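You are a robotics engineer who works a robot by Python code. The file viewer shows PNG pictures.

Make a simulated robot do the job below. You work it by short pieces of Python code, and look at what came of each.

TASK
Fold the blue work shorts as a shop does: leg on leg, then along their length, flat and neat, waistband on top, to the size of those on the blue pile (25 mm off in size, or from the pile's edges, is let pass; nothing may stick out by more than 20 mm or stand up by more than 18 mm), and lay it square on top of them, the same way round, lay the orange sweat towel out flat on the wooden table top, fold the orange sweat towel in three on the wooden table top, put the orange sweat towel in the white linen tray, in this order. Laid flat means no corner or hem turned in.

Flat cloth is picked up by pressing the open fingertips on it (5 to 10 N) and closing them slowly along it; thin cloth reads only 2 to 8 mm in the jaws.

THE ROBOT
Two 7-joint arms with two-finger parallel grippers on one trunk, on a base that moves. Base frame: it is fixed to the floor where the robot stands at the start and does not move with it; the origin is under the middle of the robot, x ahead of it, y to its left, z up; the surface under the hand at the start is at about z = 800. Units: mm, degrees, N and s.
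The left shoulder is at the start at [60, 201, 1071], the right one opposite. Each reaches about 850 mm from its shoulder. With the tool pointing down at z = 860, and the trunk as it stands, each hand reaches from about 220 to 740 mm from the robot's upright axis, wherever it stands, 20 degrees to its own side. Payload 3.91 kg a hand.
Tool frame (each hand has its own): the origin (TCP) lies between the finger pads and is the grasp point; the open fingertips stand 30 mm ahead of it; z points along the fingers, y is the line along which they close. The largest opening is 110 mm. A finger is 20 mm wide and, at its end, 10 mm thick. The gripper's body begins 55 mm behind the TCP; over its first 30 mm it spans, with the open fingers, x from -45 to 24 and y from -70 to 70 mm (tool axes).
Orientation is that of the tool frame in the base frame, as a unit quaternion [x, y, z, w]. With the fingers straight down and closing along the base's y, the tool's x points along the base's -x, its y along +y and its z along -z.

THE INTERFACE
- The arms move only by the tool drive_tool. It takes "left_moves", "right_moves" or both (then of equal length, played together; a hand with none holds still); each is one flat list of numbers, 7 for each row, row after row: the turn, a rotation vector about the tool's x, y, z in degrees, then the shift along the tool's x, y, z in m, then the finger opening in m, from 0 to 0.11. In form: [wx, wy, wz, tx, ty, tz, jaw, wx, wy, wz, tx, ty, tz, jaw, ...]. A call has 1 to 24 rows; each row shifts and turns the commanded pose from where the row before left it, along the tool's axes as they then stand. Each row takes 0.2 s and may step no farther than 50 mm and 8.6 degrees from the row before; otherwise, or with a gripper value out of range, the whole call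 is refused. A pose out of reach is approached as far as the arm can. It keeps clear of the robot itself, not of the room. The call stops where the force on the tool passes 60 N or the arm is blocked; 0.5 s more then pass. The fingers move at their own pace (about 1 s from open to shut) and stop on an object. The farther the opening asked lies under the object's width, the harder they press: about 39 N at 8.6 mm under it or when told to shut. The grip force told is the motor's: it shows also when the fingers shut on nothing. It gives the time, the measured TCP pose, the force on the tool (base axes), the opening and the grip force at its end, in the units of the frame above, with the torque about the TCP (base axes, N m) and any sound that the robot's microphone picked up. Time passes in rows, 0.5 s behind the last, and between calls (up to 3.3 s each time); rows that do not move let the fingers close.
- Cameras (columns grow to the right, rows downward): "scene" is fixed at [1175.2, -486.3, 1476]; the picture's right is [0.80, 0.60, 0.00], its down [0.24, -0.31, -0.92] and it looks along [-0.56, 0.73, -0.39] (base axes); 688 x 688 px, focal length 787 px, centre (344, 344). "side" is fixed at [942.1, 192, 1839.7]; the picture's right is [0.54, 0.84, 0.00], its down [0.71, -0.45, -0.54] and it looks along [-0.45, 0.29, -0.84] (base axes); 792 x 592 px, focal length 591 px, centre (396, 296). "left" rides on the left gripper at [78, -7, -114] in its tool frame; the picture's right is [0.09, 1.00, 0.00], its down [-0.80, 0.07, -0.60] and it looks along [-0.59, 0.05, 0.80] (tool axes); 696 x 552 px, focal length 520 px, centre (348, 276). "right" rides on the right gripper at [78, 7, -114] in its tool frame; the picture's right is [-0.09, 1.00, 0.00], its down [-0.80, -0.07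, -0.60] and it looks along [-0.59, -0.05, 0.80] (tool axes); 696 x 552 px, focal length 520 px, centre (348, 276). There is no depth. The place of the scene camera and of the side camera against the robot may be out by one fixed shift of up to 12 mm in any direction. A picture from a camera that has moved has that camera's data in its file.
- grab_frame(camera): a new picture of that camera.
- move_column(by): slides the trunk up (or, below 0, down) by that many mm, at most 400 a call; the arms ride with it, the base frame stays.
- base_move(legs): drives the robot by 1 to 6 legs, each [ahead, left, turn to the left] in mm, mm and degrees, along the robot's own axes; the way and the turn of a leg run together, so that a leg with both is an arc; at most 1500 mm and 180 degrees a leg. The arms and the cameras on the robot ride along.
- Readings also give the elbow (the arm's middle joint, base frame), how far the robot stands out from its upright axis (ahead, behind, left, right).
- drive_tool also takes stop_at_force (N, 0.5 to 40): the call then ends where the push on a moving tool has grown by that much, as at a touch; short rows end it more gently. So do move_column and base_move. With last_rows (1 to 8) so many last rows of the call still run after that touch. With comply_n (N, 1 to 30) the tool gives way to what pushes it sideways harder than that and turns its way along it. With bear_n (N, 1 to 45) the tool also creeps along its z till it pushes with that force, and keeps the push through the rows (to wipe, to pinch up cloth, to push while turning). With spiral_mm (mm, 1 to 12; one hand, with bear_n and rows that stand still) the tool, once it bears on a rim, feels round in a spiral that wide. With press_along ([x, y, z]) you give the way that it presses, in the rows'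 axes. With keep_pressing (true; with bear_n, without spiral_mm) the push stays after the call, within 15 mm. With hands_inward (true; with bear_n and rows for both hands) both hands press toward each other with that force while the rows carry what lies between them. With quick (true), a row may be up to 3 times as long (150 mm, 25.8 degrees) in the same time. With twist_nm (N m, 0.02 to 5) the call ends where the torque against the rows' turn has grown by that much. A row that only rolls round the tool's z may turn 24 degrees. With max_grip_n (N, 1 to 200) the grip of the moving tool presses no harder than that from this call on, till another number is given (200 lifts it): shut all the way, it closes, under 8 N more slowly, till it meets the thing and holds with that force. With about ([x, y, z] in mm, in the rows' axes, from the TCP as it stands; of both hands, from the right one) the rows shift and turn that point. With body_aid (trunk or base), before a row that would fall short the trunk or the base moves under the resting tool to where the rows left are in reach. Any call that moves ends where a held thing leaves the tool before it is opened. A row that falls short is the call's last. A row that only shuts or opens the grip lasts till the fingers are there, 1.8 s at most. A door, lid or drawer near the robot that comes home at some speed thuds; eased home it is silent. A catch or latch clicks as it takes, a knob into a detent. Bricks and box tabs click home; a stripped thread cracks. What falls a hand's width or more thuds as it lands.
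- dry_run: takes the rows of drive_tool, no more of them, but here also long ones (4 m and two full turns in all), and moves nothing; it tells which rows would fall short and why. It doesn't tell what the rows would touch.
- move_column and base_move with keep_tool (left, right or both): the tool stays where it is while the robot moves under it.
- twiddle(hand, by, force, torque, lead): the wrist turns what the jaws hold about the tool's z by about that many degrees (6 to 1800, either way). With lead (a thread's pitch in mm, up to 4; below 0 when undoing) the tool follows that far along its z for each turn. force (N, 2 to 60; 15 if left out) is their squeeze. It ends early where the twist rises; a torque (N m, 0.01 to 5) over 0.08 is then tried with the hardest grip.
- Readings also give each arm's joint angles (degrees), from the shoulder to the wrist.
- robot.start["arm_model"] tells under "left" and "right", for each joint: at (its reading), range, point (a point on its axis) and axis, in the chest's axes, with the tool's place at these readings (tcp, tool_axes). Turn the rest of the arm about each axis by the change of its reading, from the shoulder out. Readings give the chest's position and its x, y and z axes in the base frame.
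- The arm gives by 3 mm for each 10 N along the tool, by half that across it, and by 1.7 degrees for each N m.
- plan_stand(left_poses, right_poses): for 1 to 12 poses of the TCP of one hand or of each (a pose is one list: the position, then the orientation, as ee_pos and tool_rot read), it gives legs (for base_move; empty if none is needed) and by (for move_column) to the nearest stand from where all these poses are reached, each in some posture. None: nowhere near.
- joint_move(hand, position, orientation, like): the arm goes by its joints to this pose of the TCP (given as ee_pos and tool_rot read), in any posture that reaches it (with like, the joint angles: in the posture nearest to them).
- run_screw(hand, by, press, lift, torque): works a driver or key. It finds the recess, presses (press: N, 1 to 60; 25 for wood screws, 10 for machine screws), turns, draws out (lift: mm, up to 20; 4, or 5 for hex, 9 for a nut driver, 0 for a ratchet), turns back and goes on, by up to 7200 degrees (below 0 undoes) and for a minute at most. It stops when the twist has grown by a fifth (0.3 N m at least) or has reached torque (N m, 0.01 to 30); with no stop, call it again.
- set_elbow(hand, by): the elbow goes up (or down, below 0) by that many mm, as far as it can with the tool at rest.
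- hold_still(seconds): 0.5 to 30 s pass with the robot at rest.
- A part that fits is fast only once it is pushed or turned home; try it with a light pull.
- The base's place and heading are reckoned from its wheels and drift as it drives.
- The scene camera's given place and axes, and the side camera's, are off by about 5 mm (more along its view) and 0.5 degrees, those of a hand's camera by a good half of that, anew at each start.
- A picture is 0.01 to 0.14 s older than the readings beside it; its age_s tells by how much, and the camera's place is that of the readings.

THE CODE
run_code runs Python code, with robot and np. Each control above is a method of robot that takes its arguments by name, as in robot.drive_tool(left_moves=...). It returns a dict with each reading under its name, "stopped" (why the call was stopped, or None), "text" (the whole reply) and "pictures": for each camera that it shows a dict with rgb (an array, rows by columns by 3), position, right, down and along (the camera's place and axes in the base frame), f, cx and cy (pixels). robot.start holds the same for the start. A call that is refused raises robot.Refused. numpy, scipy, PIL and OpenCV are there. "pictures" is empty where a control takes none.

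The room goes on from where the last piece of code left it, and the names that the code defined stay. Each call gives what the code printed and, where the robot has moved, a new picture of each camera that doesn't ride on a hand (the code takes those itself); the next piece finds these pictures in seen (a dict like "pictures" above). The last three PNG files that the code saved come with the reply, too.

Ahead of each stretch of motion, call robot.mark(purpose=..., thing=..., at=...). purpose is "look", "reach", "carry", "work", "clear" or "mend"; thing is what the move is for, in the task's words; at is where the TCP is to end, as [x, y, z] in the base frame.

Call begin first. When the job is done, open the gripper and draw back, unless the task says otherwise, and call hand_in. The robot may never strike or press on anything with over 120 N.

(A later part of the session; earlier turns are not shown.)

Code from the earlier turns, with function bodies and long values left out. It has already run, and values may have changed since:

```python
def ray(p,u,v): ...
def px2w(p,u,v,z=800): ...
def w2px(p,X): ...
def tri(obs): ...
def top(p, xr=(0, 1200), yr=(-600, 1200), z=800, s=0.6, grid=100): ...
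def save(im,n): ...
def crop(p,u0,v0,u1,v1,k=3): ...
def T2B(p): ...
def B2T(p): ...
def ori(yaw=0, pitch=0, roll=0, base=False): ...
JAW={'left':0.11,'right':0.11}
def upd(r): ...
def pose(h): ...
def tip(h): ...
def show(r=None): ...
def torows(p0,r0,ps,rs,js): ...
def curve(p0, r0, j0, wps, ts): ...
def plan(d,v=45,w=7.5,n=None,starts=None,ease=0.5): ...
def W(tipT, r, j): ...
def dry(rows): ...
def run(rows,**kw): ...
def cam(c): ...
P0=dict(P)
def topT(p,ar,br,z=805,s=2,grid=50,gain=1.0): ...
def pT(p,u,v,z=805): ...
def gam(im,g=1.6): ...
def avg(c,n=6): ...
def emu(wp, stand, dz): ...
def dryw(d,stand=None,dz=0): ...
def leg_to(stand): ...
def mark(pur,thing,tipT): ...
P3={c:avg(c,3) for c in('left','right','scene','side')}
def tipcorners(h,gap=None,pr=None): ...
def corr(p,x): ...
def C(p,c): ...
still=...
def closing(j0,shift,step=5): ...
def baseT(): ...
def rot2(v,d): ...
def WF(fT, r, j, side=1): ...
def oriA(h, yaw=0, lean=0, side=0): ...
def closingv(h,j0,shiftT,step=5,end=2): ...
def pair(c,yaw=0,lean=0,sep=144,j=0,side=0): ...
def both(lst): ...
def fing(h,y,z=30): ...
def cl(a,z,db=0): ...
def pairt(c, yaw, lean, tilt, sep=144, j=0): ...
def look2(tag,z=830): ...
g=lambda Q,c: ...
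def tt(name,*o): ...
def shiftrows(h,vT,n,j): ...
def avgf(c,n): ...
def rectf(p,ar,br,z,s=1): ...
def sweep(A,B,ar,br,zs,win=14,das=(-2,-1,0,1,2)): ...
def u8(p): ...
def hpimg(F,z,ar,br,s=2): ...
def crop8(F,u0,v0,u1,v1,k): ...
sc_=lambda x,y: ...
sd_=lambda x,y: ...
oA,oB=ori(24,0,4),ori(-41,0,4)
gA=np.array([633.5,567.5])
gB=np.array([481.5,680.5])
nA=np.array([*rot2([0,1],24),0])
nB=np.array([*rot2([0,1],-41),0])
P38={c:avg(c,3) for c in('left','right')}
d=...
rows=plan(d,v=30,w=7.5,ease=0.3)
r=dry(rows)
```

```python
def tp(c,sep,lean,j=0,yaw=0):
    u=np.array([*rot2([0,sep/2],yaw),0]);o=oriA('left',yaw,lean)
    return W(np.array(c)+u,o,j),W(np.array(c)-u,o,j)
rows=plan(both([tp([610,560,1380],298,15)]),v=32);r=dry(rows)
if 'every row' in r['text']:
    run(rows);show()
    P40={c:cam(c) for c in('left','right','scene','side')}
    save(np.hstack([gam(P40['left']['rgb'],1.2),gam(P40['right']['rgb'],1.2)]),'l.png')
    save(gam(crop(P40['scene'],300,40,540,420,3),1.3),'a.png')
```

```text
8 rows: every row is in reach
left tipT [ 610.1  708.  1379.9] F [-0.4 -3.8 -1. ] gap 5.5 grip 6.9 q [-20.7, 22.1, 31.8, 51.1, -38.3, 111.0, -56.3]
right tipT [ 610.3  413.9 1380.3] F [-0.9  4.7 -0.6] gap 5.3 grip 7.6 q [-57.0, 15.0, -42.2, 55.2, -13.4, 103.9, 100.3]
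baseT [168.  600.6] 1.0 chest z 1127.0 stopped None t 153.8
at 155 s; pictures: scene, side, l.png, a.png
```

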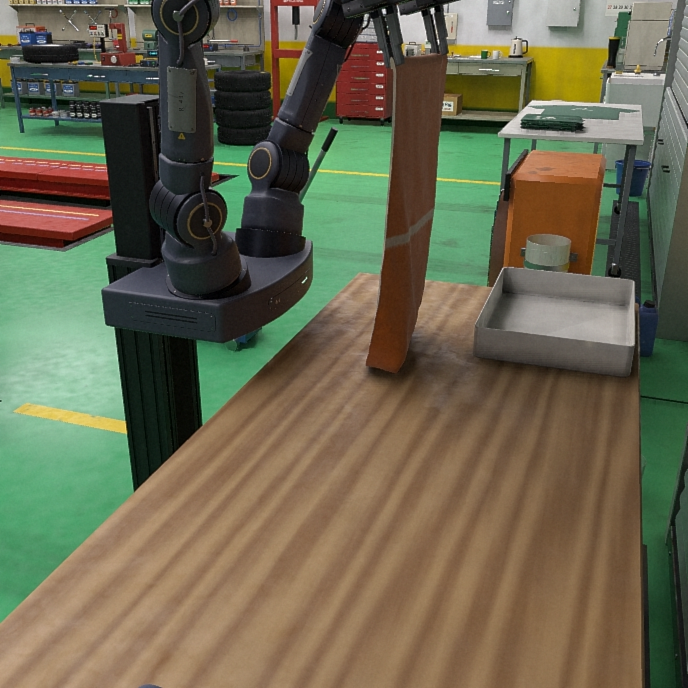

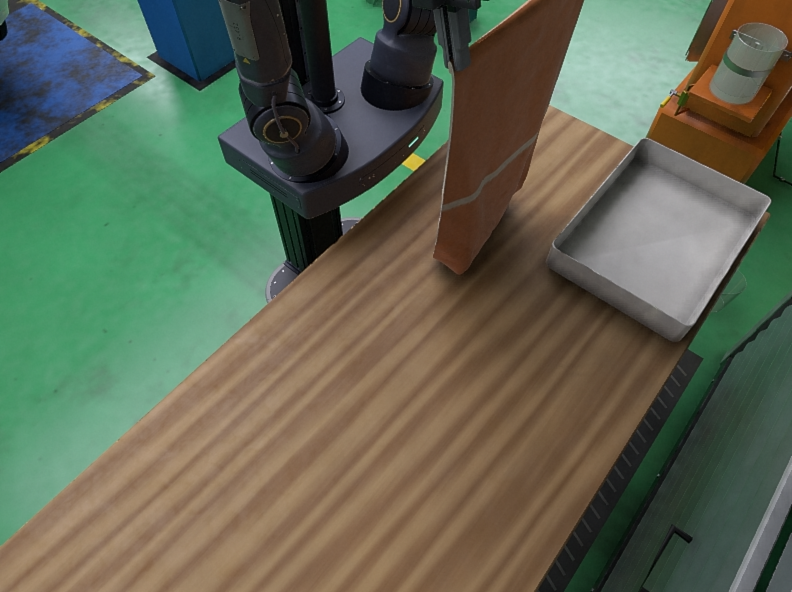

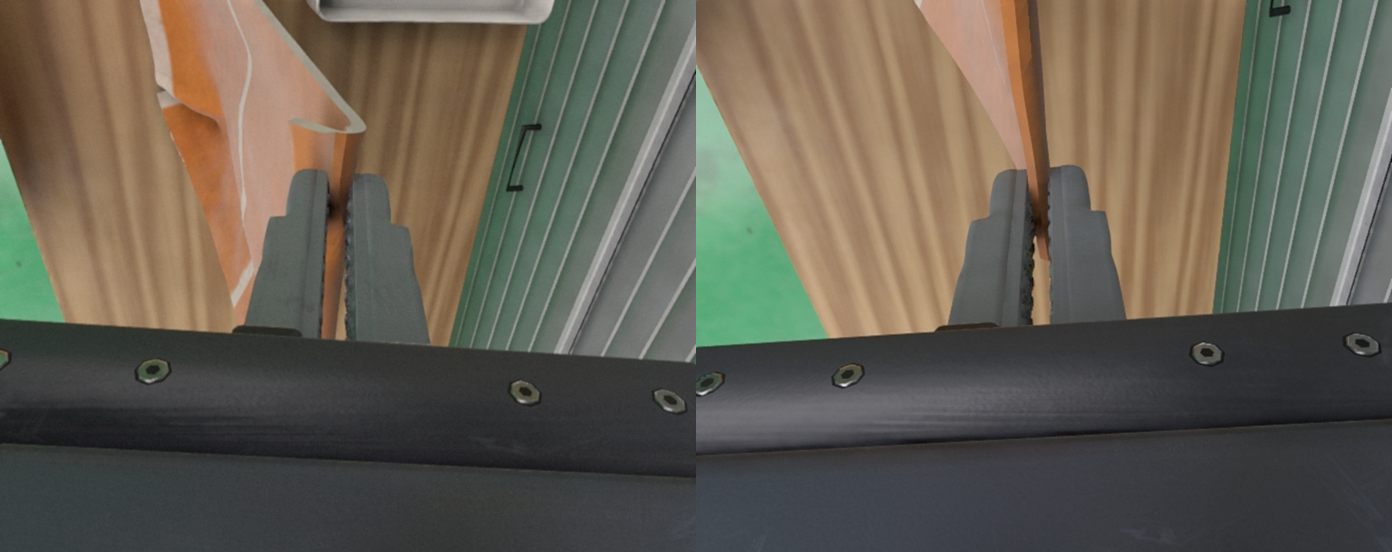

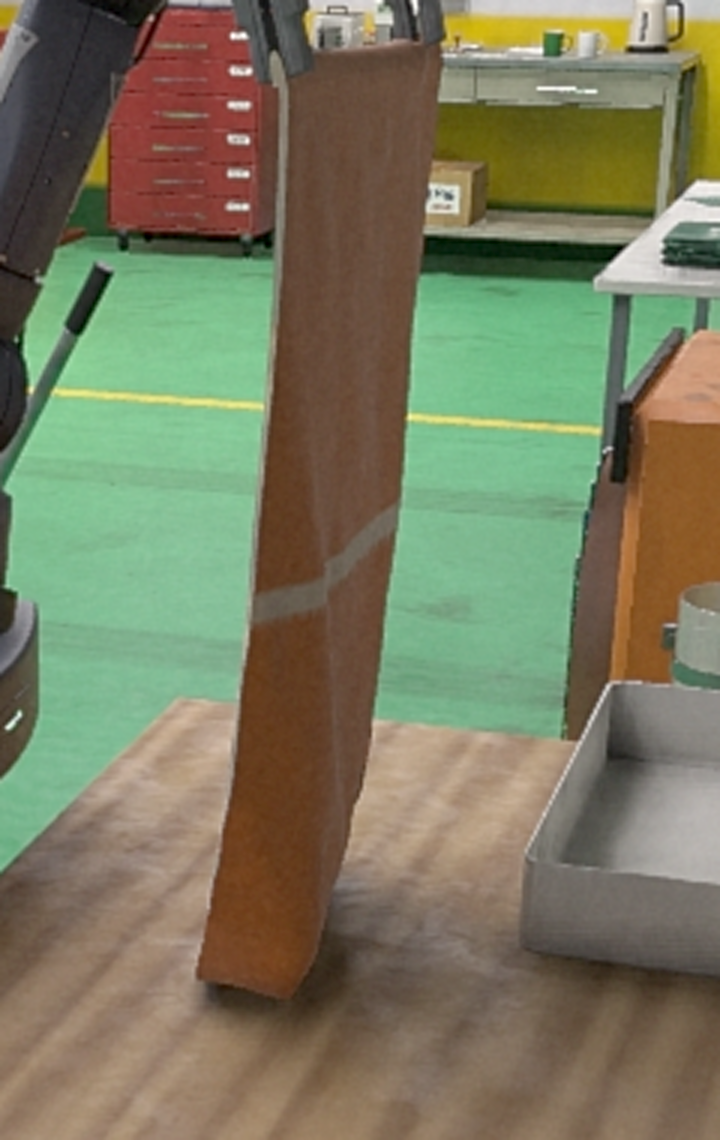

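```python
FS,FD,FL=avgf('scene',6),avgf('side',6),avgf('left',6)
save(np.hstack([gam(crop8(FS,350,290,440,390,7),1.4),gam(crop8(FD,420,160,540,285,5.6),1.4)[:700]]),'a.png')
save(gam(crop8(FL,130,0,380,330,3),1.1),'b.png')
tt('stripe right',(FS,384.5,243),(FD,441.5,208));tt('stripe left',(FS,433,212),(FD,534,140));tt('bottom right',(FS,366,366),(FD,433,258))
```

```text
stripe right [ 599.1  438.5 1091.1] [[0.2, 0.1], [-0.2, -0.1]]
stripe left [ 630.3  670.5 1093.4] [[0.7, 0.2], [-0.7, -0.4]]
bottom right [543.6 514.1 818.2] [[-0.9, -0.3], [0.8, 0.5]]
at 155 s; pictures: a.png, b.png
```

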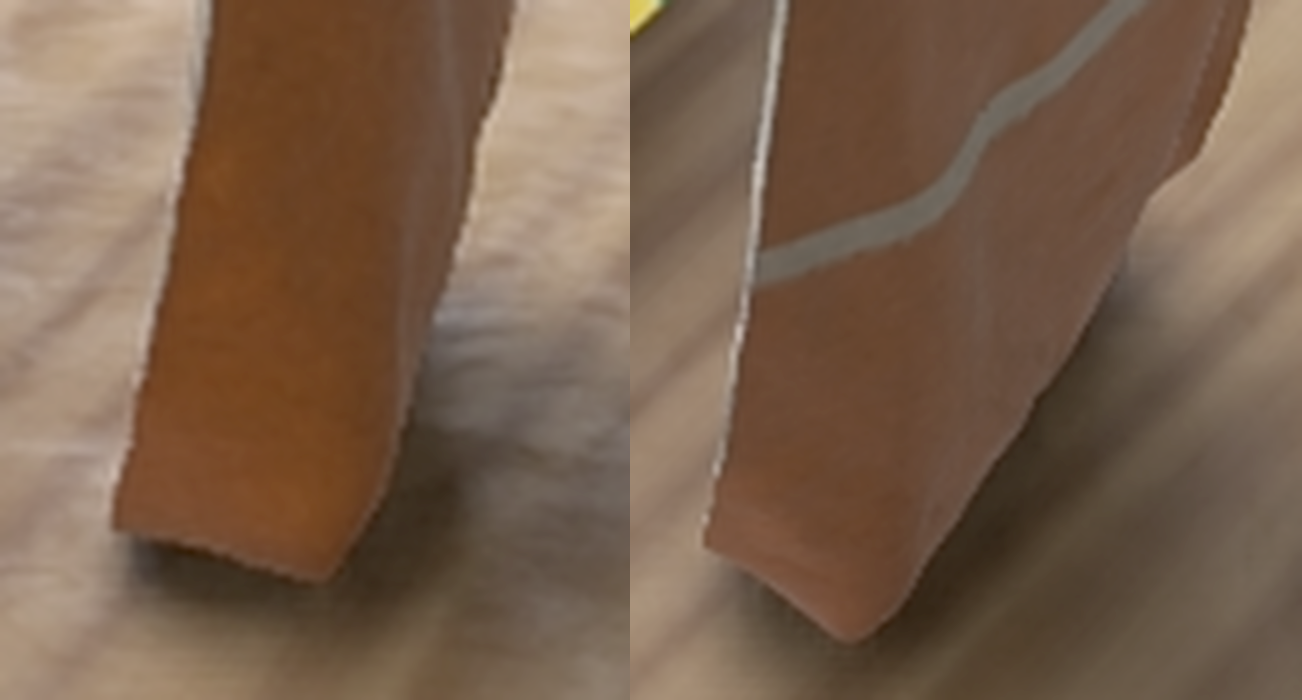

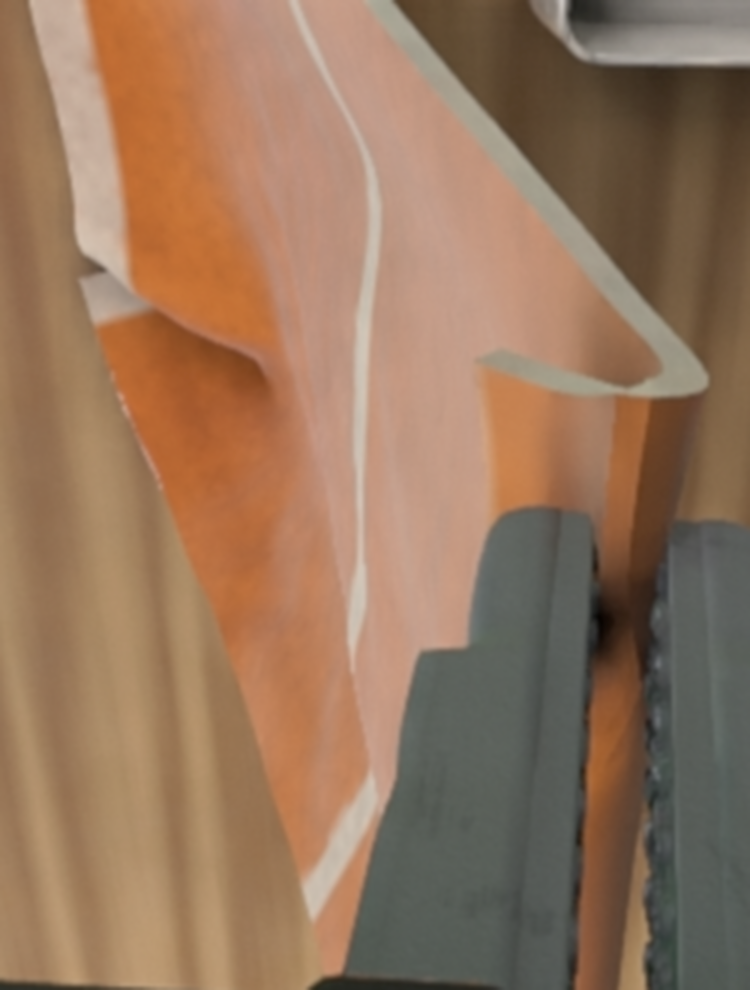

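```python
rows=plan(both([tp([625,560,1510],290,38)]),v=25);r=dry(rows)
if 'every row' in r['text']:
    run(rows);show()
    FS,FD,FL=avgf('scene',2),avgf('side',2),avgf('left',1)
    save(gam(crop8(FS,320,0,500,400,3),1.4),'a.png')
    save(gam(u8(FL)['rgb'],1.1),'b.png')
```

```text
6 rows: every row is in reach
left tipT [ 624.7  704.9 1509.6] F [-0.3 -1.4 -0.8] gap 5.5 grip 7.5 q [-38.8, 25.5, 28.4, 27.6, -59.7, 111.2, -66.1]
right tipT [ 625.7  414.1 1509.6] F [-2.5  2.6 -1.6] gap 5.1 grip 7.6 q [-61.7, 17.5, -43.9, 34.1, -18.4, 101.9, 97.7]
baseT [168.  600.6] 1.0 chest z 1126.5 stopped None t 156.8
at 159 s; pictures: scene, side, a.png, b.png
```

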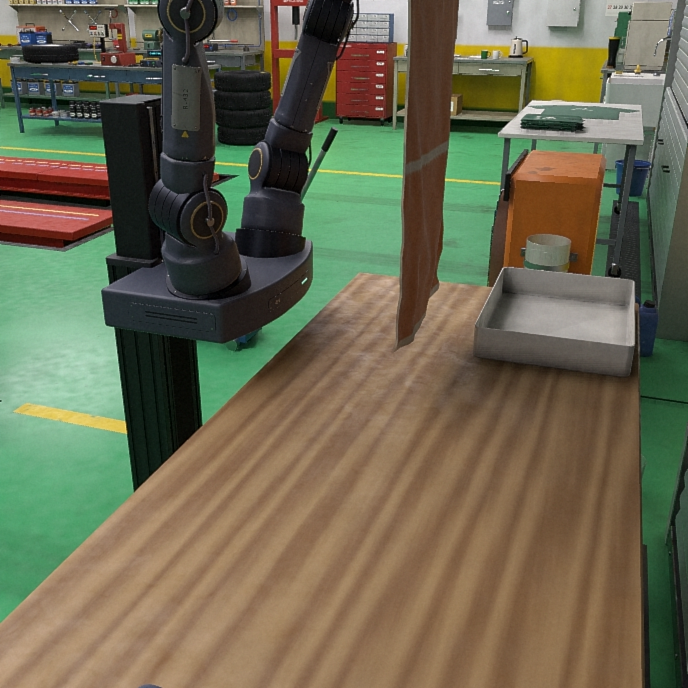

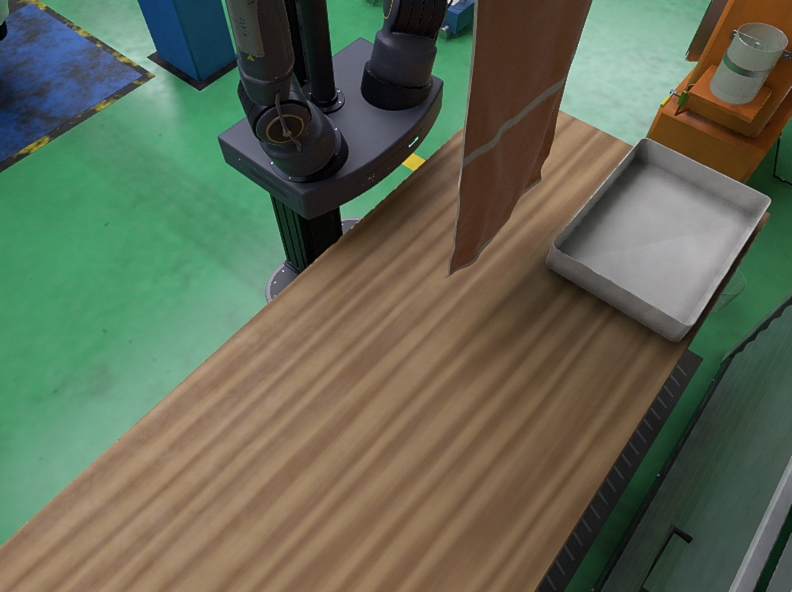

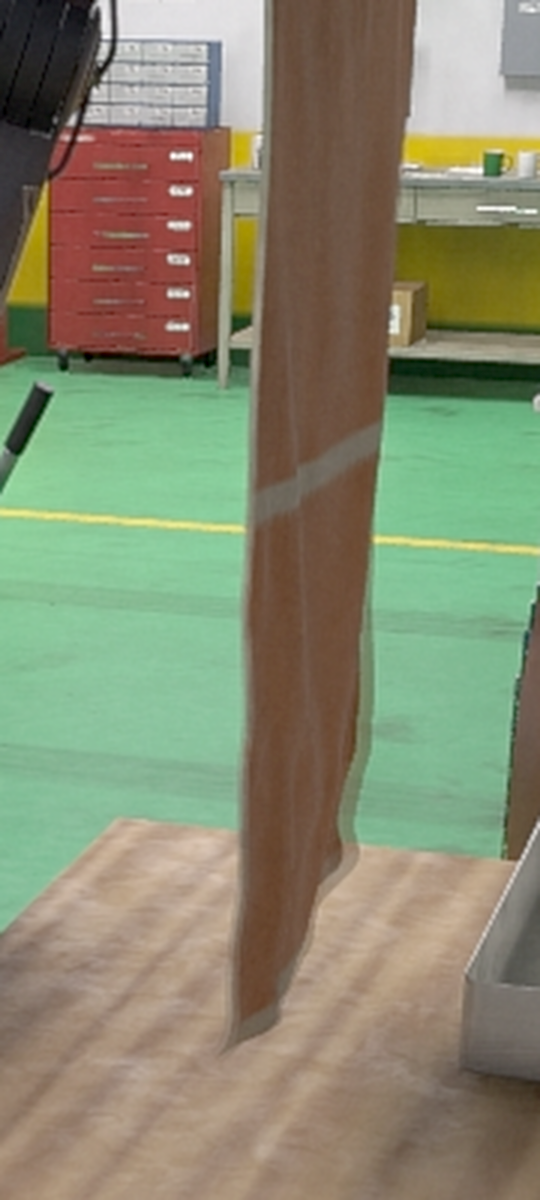

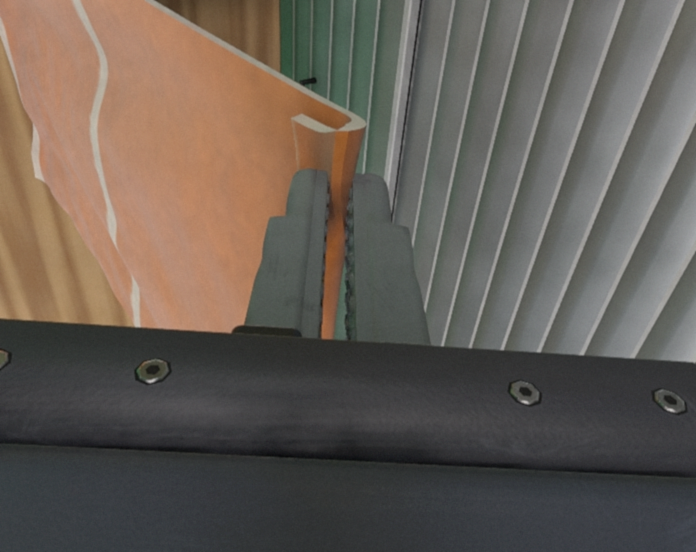

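```python
FS,FD=avgf('scene',3),avgf('side',3)
save(np.hstack([gam(crop8(FS,380,260,460,360,7),1.6),gam(crop8(FD,440,160,560,285,5.6),1.6)[:700]]),'a.png')
tt('bottom right',(FS,397.5,347),(FD,450,274));tt('bottom left',(FS,438,288),(FD,541,181));tt('stripe r',(FS,404,170),(FD,464,161))
```

```text
bottom right [621.1 460.2 891.7] [[-0.4, -0.1], [0.4, 0.3]]
bottom left [627.3 772.  902.6] [[0.8, 0.3], [-0.7, -0.5]]
stripe r [ 629.   439.6 1216.9] [[0.3, 0.1], [-0.3, -0.2]]
at 161 s; pictures: a.png
```

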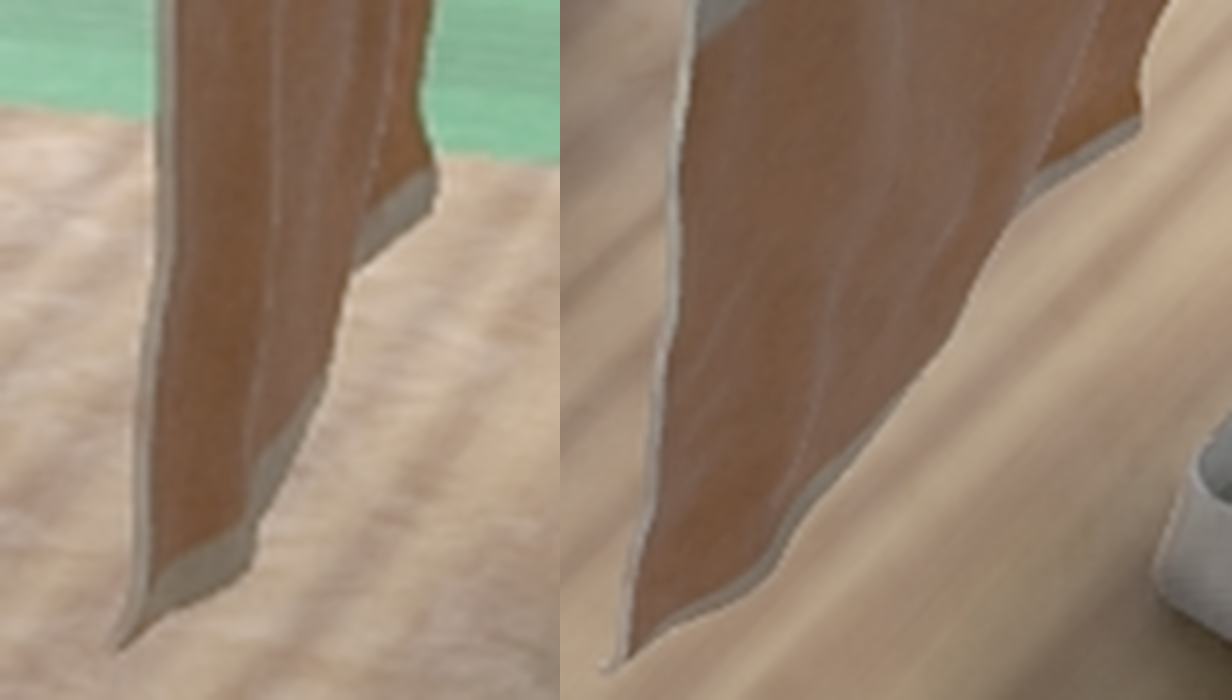

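```python
tt('wall handle',(g(P3,'right'),497,198),(g(P0,'side'),672,527));tt('wall handle',(g(P3,'right'),420,202),(g(P0,'side'),643,573))
tt('handle',(g(P40,'left'),527,127),(g(P0,'side'),672,527))
s6=(295,425,0)
dryw(both([tp([760,425,1510],290,38),tp([940,425,1480],290,60),tp([1068,425,1440],290,75),tp([1066,425,1350],290,72),tp([1000,425,1335],290,60)]),s6,0)
s7=(130,425,0)
dryw(both([tp([835,425,1335],290,60),tp([700,425,1200],290,35),tp([540,425,1010],290,10),tp([397,425,818],290,-15),tp([380,425,900],290,-10)]),s7,0)
```

```text
wall handle [1218.1  410.3  634.7] [[1.1, 0.4], [-0.8, 0.9]]
wall handle [1201.3  276.4  667. ] [[7.7, 3.3], [-6.4, 5.1]]
handle [1226.1  424.7  611. ] [[-1.4, 0.5], [1.5, 0.1]]
every row is in reach
every row is in reach
at 161 s; pictures: scene, side
```

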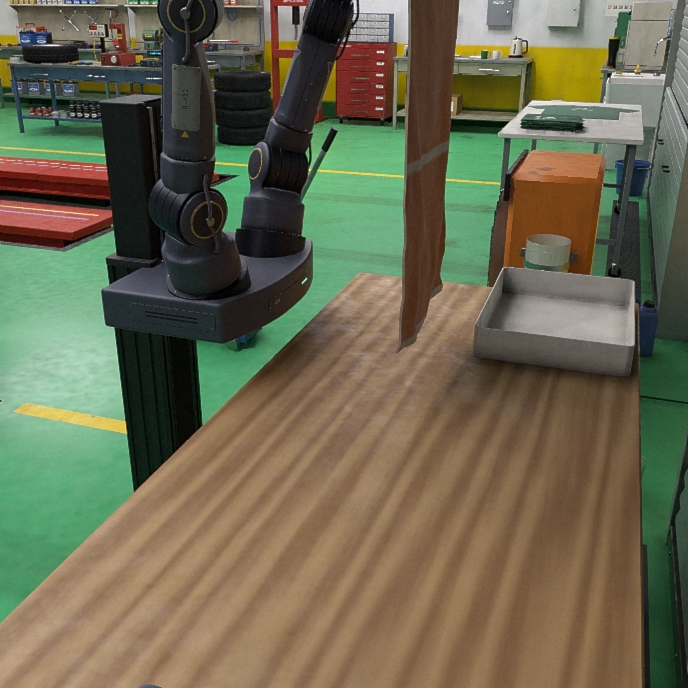

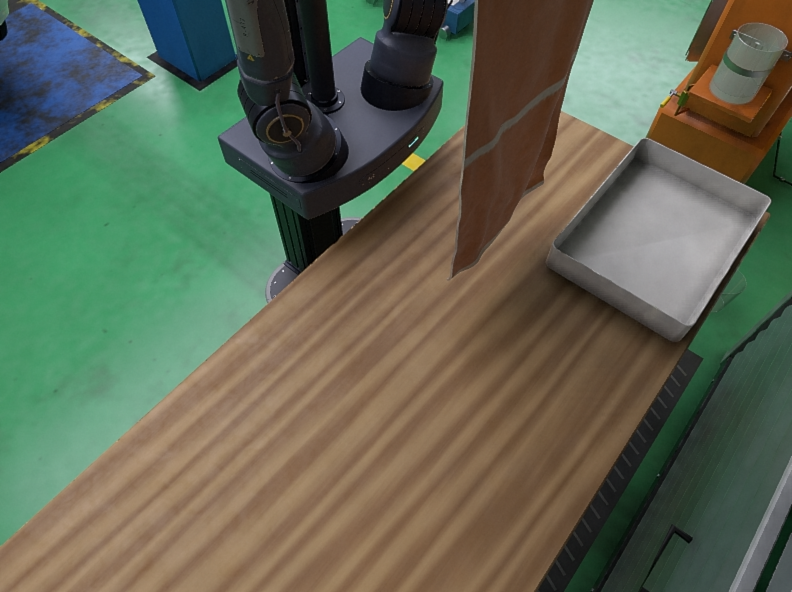

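```python
def tp2(c,sep,lean,dz=0,da=0,j=0):
    o=oriA('left',0,lean);c=np.array(c,float);u=np.array([da/2,sep/2,dz/2])
    return W(c+u,o,j),W(c-u,o,j)
BC=410
mark('work','orange sweat towel',[1000,BC,1335])
s6=(295,BC+15,0)
r=upd(robot.base_move(legs=[leg_to(s6)]));show()
rows=plan(both([tp2([940,BC,1485],288,58,-12),tp2([1068,BC,1445],288,74,-16),tp2([1068,BC,1355],288,72,-16)]),v=26,ease=0.7);r=dry(rows)
if 'every row' in r['text']:
    run(rows);show()
```

```text
left tipT [ 754.9  529.  1509. ] F [-0.2 -1.4 -1. ] gap 5.5 grip 6.8 q [-38.8, 25.5, 28.4, 27.7, -59.7, 111.1, -66.0]
right tipT [ 754.7  238.1 1509.2] F [-2.2  2.4 -1.1] gap 5.1 grip 7.2 q [-61.7, 17.5, -43.9, 34.2, -18.4, 101.8, 97.7]
baseT [294.6 427.7] 0.8 chest z 1126.5 stopped None t 163.1
rows 26 > 24; merging for the dry run
26 rows: every row is in reach
left tipT [1067.4  553.7 1347.7] F [-0.5  0.3 -0.6] gap 5.3 grip 5.6 q [-11.9, 38.2, 16.7, 56.1, -73.6, 33.7, -42.0]
right tipT [1066.4  265.9 1363.9] F [-4.1  2.1 -2.5] gap 5.1 grip 7.2 q [-35.1, 37.7, -39.1, 56.5, -5.5, 21.2, 98.5]
baseT [294.5 427.8] 0.8 chest z 1126.6 stopped None t 171.3
at 172 s; pictures: scene, side
```

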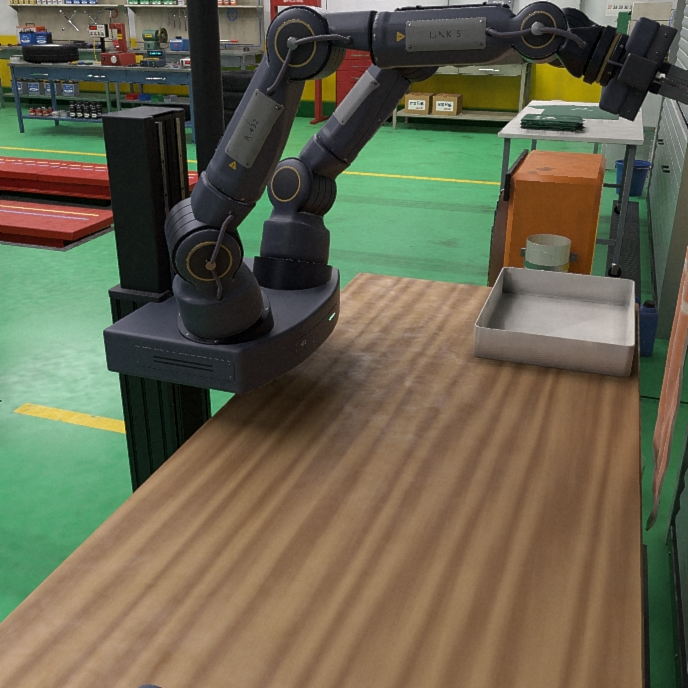

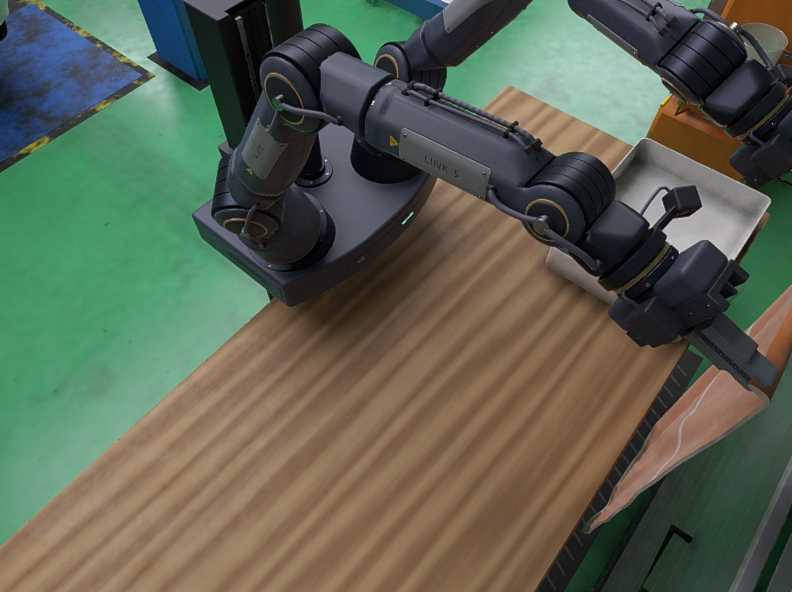

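```python
import inspect
show()
print(baseT(), BC, JAW)
```

```text
left tipT [1067.4  553.7 1347.7] F [-0.5  0.3 -0.6] gap 5.3 grip 5.6 q [-11.9, 38.2, 16.7, 56.1, -73.6, 33.7, -42.0]
right tipT [1066.4  265.9 1363.9] F [-4.1  2.1 -2.5] gap 5.1 grip 7.2 q [-35.1, 37.7, -39.1, 56.5, -5.5, 21.2, 98.5]
baseT [294.5 427.8] 0.8 chest z 1126.6 stopped None t 171.3
(np.float64(294.4950006143747), np.float64(427.8145212742777), 0.8000000000000007) 410 {'left': 0.0, 'right': 0.0}
at 172 s; pictures: none, as the robot has not moved
```

```python
S=avgf('scene',4);D=avgf('side',4)
save(u8(S)['rgb'],'s.png');save(u8(D)['rgb'],'d.png')
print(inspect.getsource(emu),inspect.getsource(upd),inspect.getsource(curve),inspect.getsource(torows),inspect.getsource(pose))
```

```text
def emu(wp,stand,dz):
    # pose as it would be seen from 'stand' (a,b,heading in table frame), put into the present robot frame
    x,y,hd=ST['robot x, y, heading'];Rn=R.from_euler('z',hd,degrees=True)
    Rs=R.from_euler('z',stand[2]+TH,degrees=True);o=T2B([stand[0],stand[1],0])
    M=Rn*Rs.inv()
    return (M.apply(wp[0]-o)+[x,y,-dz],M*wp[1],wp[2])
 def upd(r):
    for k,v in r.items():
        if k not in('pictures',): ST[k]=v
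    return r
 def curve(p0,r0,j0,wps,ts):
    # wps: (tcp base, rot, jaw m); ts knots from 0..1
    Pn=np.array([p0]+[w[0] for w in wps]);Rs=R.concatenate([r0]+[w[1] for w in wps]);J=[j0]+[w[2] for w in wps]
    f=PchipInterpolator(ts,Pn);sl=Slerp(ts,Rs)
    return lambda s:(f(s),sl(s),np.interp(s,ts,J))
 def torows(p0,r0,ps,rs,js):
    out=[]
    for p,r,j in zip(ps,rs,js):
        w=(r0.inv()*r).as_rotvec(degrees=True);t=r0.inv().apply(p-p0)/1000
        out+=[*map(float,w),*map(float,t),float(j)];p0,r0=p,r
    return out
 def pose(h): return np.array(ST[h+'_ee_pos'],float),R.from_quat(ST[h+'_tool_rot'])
at 173 s; pictures: s.png, d.png
```

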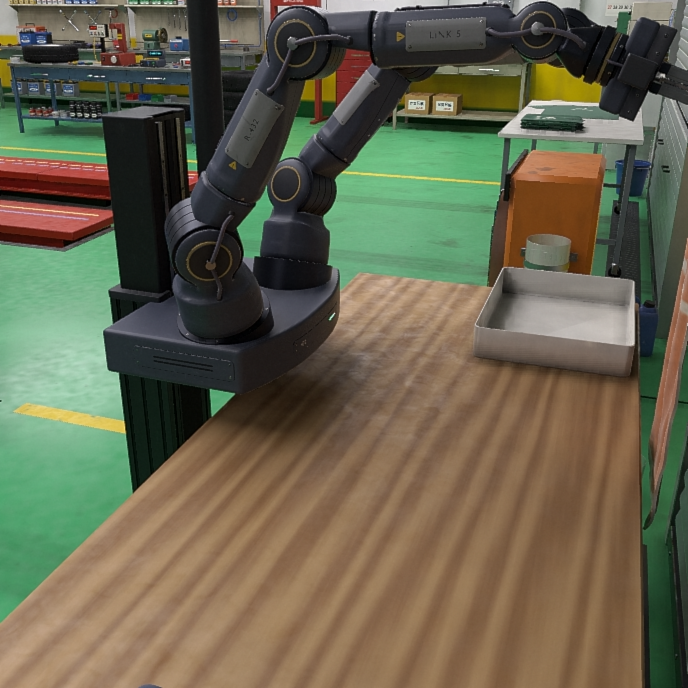

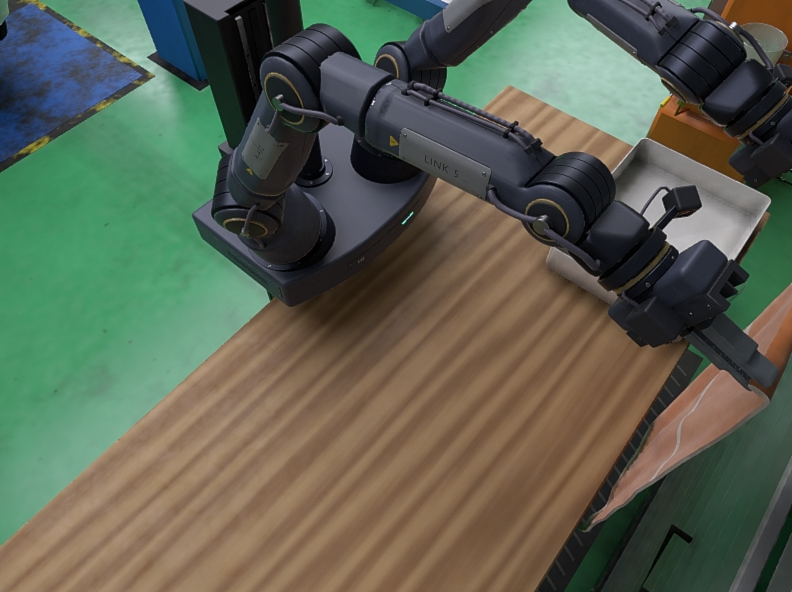

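```python
s7=(130,425,0)
w1=both([tp2((1000,BC,1315),288,58,dz=-15)])
dryw(w1)
w2=both([tp2((835,BC,1315),288,58,dz=-15),tp2((700,BC,1185),288,35,dz=-12,da=6),tp2((540,BC,1005),288,10,dz=-8,da=12),tp2((450,BC,880),288,-5,dz=-3,da=15),tp2((397,BC,818),288,-15,da=15)])
dryw(w2,stand=s7)
print(leg_to(s7))
```

```text
every row is in reach
every row is in reach
[-164.5119772419911, -1.6660838031613088, -0.8000000000000007]
at 173 s; pictures: scene, side
```

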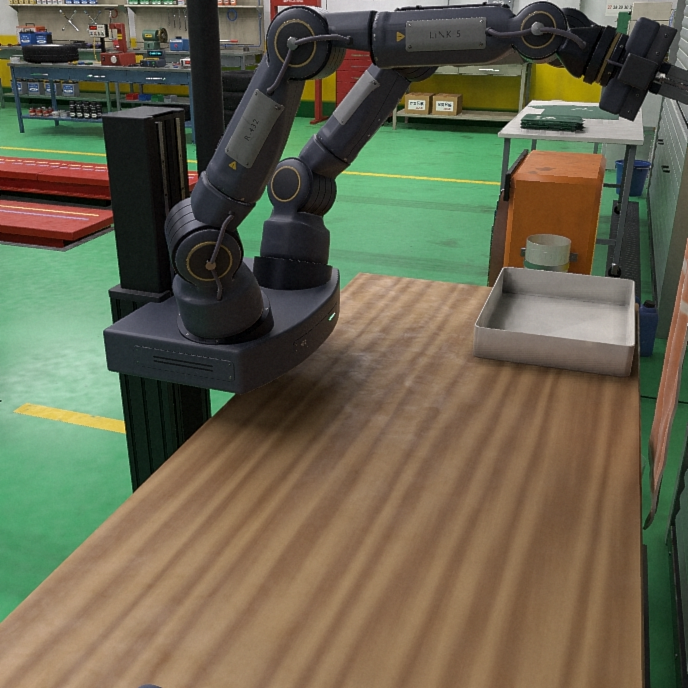

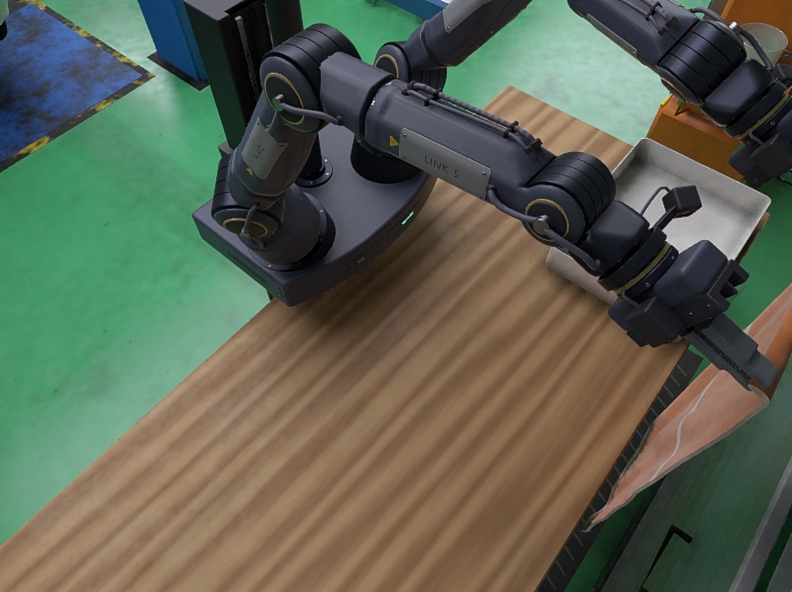

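```python
mark('work','orange sweat towel',(540,BC,1005))
run(plan(w1,v=30,w=5))
upd(robot.base_move(legs=[leg_to(s7)]))
show()
S1=avgf('scene',1)
w2=both([tp2((700,BC,1185),288,35,dz=-12,da=6),tp2((540,BC,1005),288,10,dz=-8,da=12)])
rows=plan(w2,v=32,w=5);r=dry(rows)
if 'every row' in r['text']:
    run(rows)
show()
save(u8(S1)['rgb'],'s.png')
```

```text
left tipT [ 840.4  543.4 1306.9] F [ 0.   0.  -0.7] gap 5.3 grip 5.0 q [-10.0, 30.7, 20.6, 66.8, -62.9, 44.7, -47.6]
right tipT [ 837.4  255.7 1322.2] F [-3.1  1.4 -1.7] gap 5.1 grip 7.1 q [-42.0, 30.8, -41.6, 65.8, -7.6, 34.2, 98.8]
baseT [133.6 426. ] 0.1 chest z 1126.6 stopped None t 176.6
15 rows: every row is in reach
left tipT [ 545.8  553.6 1001.2] F [-0.2 -0.5 -0.6] gap 4.8 grip 4.5 q [-2.5, 22.7, 19.5, 118.4, -43.2, 46.0, -38.9]
right tipT [ 533.8  265.9 1008.9] F [-0.3  0.6 -0.5] gap 4.8 grip 6.4 q [-53.4, 22.1, -45.5, 121.3, -10.1, 36.8, 107.0]
baseT [133.7 426. ] 0.1 chest z 1126.7 stopped None t 181.0
at 181 s; pictures: scene, side, s.png
```

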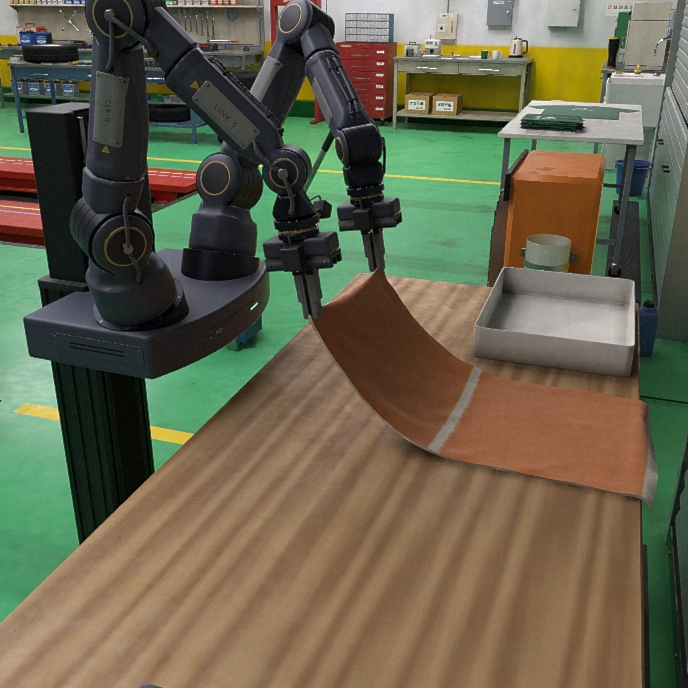

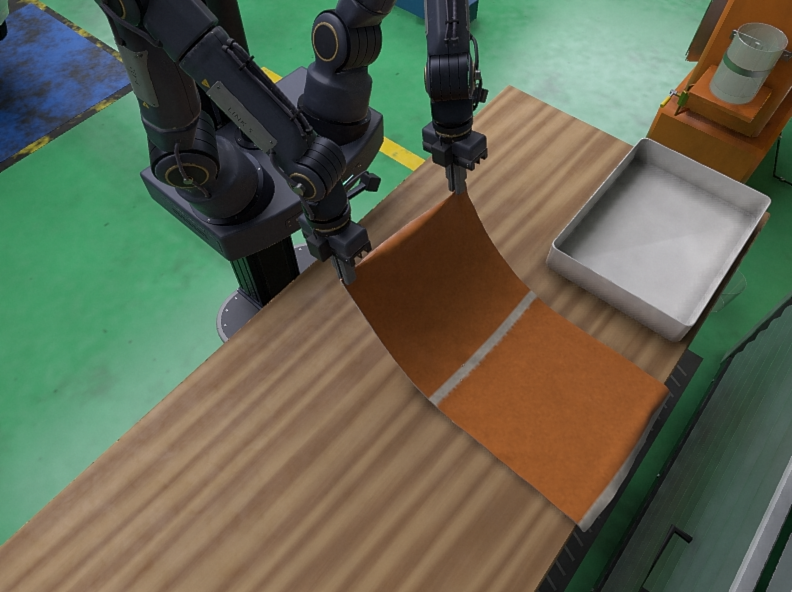

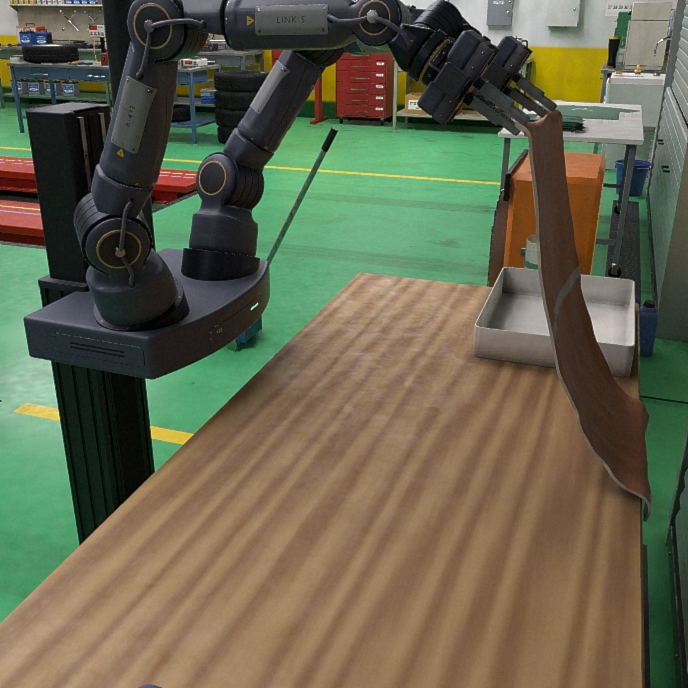

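```python
S=avgf('scene',4);D=avgf('side',4)
save(topT(u8(D),(330,1130),(150,700),z=803,s=1.3),'d.png')
save(crop8(S,280,230,688,530,2.5),'s.png')
L=avgf('left',3);Rr=avgf('right',3)
save(np.hstack([u8(L)['rgb'],u8(Rr)['rgb']]),'h.png')
```

```text
at 182 s; pictures: d.png, s.png, h.png
```

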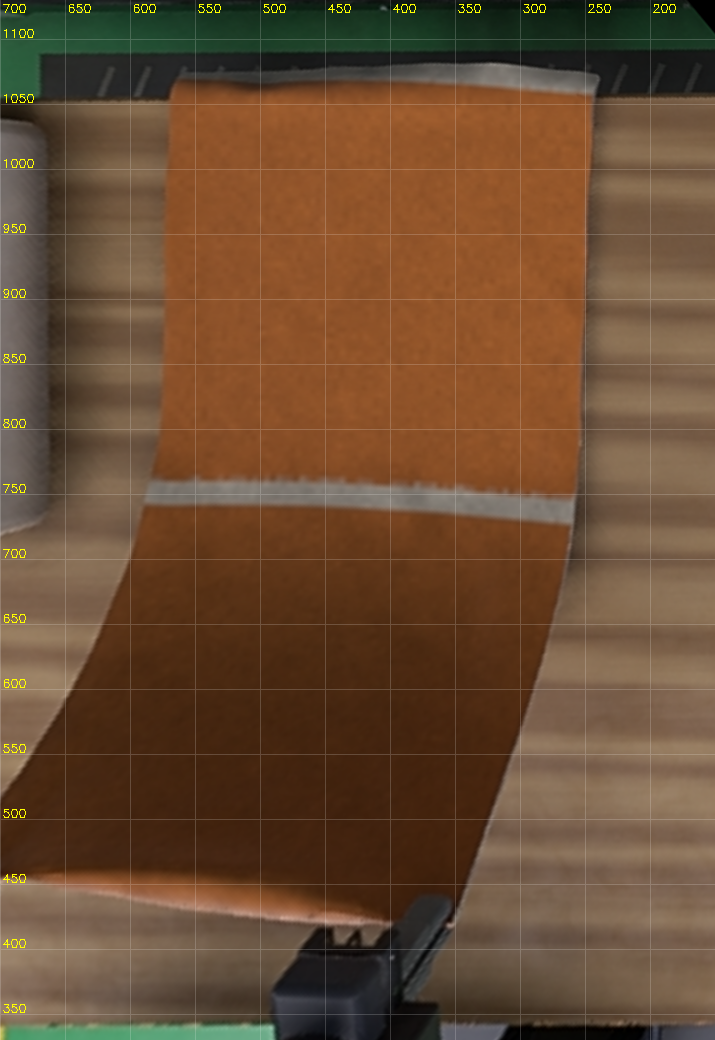

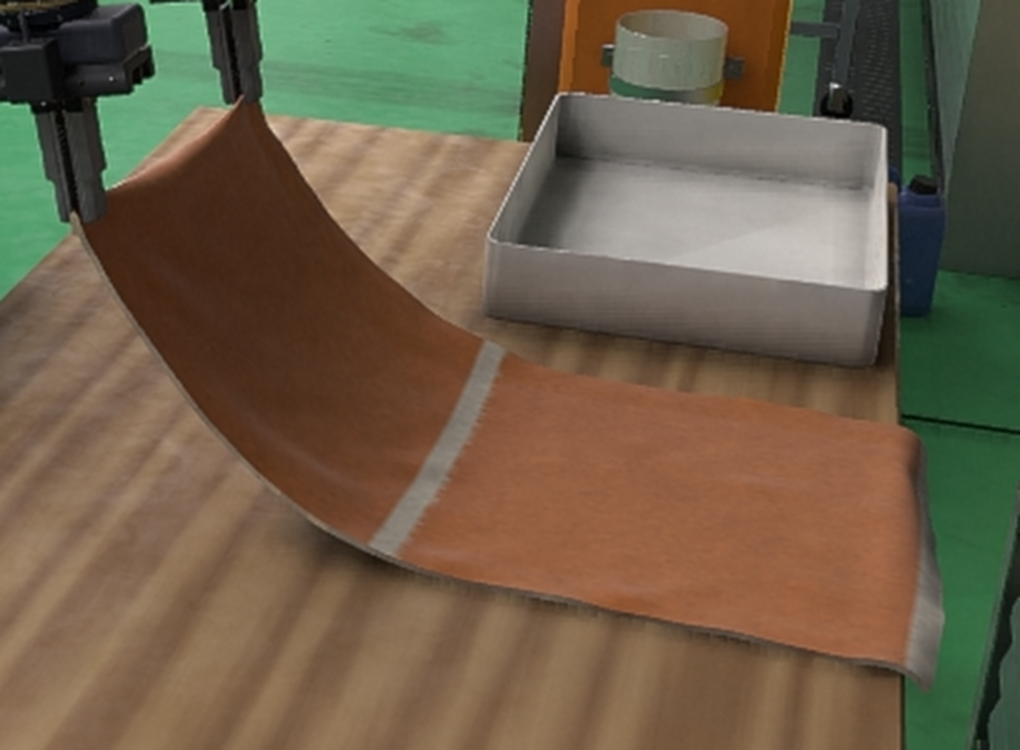

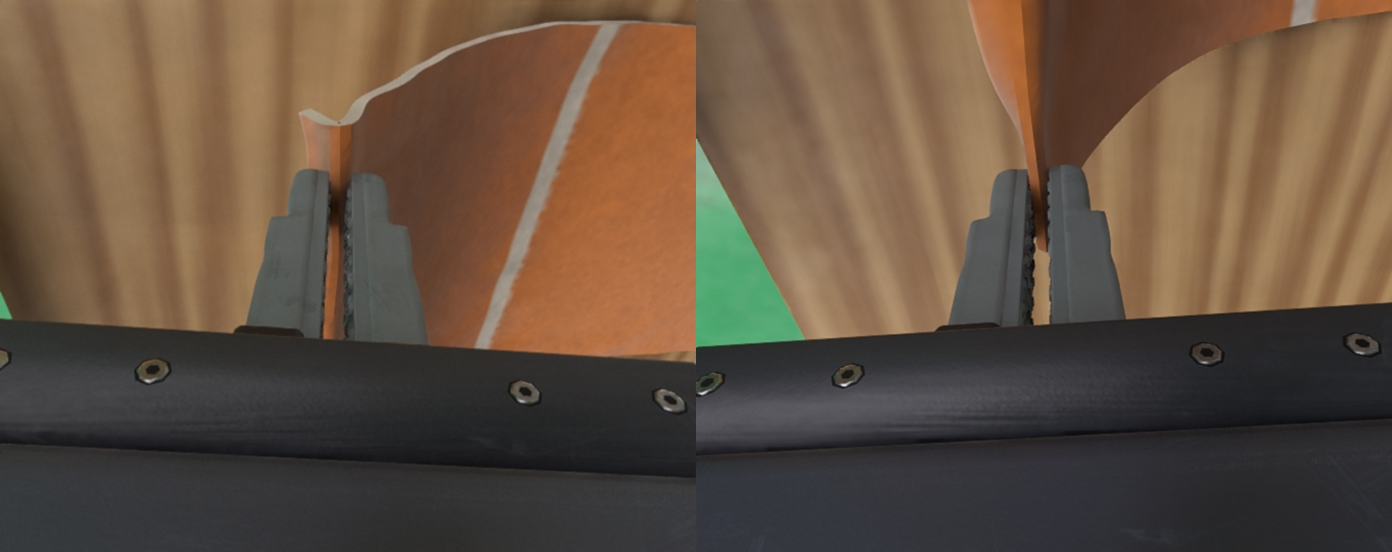

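```python
BC=415
mark('work','orange sweat towel',(397,BC,818))
w3=both([tp2((452,BC-2,885),288,-5,dz=-3,da=11),tp2((399,BC,819),288,-15,da=10)])
rows=plan(w3,v=25,w=5);r=dry(rows)
if 'every row' in r['text']:
    run(rows)
show()
S=avgf('scene',4);D=avgf('side',4)
save(topT(u8(D),(300,1100),(150,700),z=803,s=1.3),'d.png')
save(crop8(S,150,280,688,560,2),'s.png')
L=avgf('left',3);Rr=avgf('right',3)
save(np.hstack([u8(L)['rgb'],u8(Rr)['rgb']]),'h.png')
```

```text
11 rows: every row is in reach
left tipT [405.5 559.8 818.1] F [ 0.  -0.3 -0.4] gap 4.8 grip 4.0 q [0.3, 51.4, 8.6, 127.5, -53.4, 30.8, -28.0]
right tipT [394.3 271.9 818.8] F [-0.4 -0.2  0.7] gap 4.8 grip 6.4 q [-25.7, 52.9, -23.9, 130.4, 5.7, 17.6, 94.7]
baseT [133.7 426. ] 0.1 chest z 1126.5 stopped None t 185.0
at 185 s; pictures: scene, side, d.png, s.png, h.png
```

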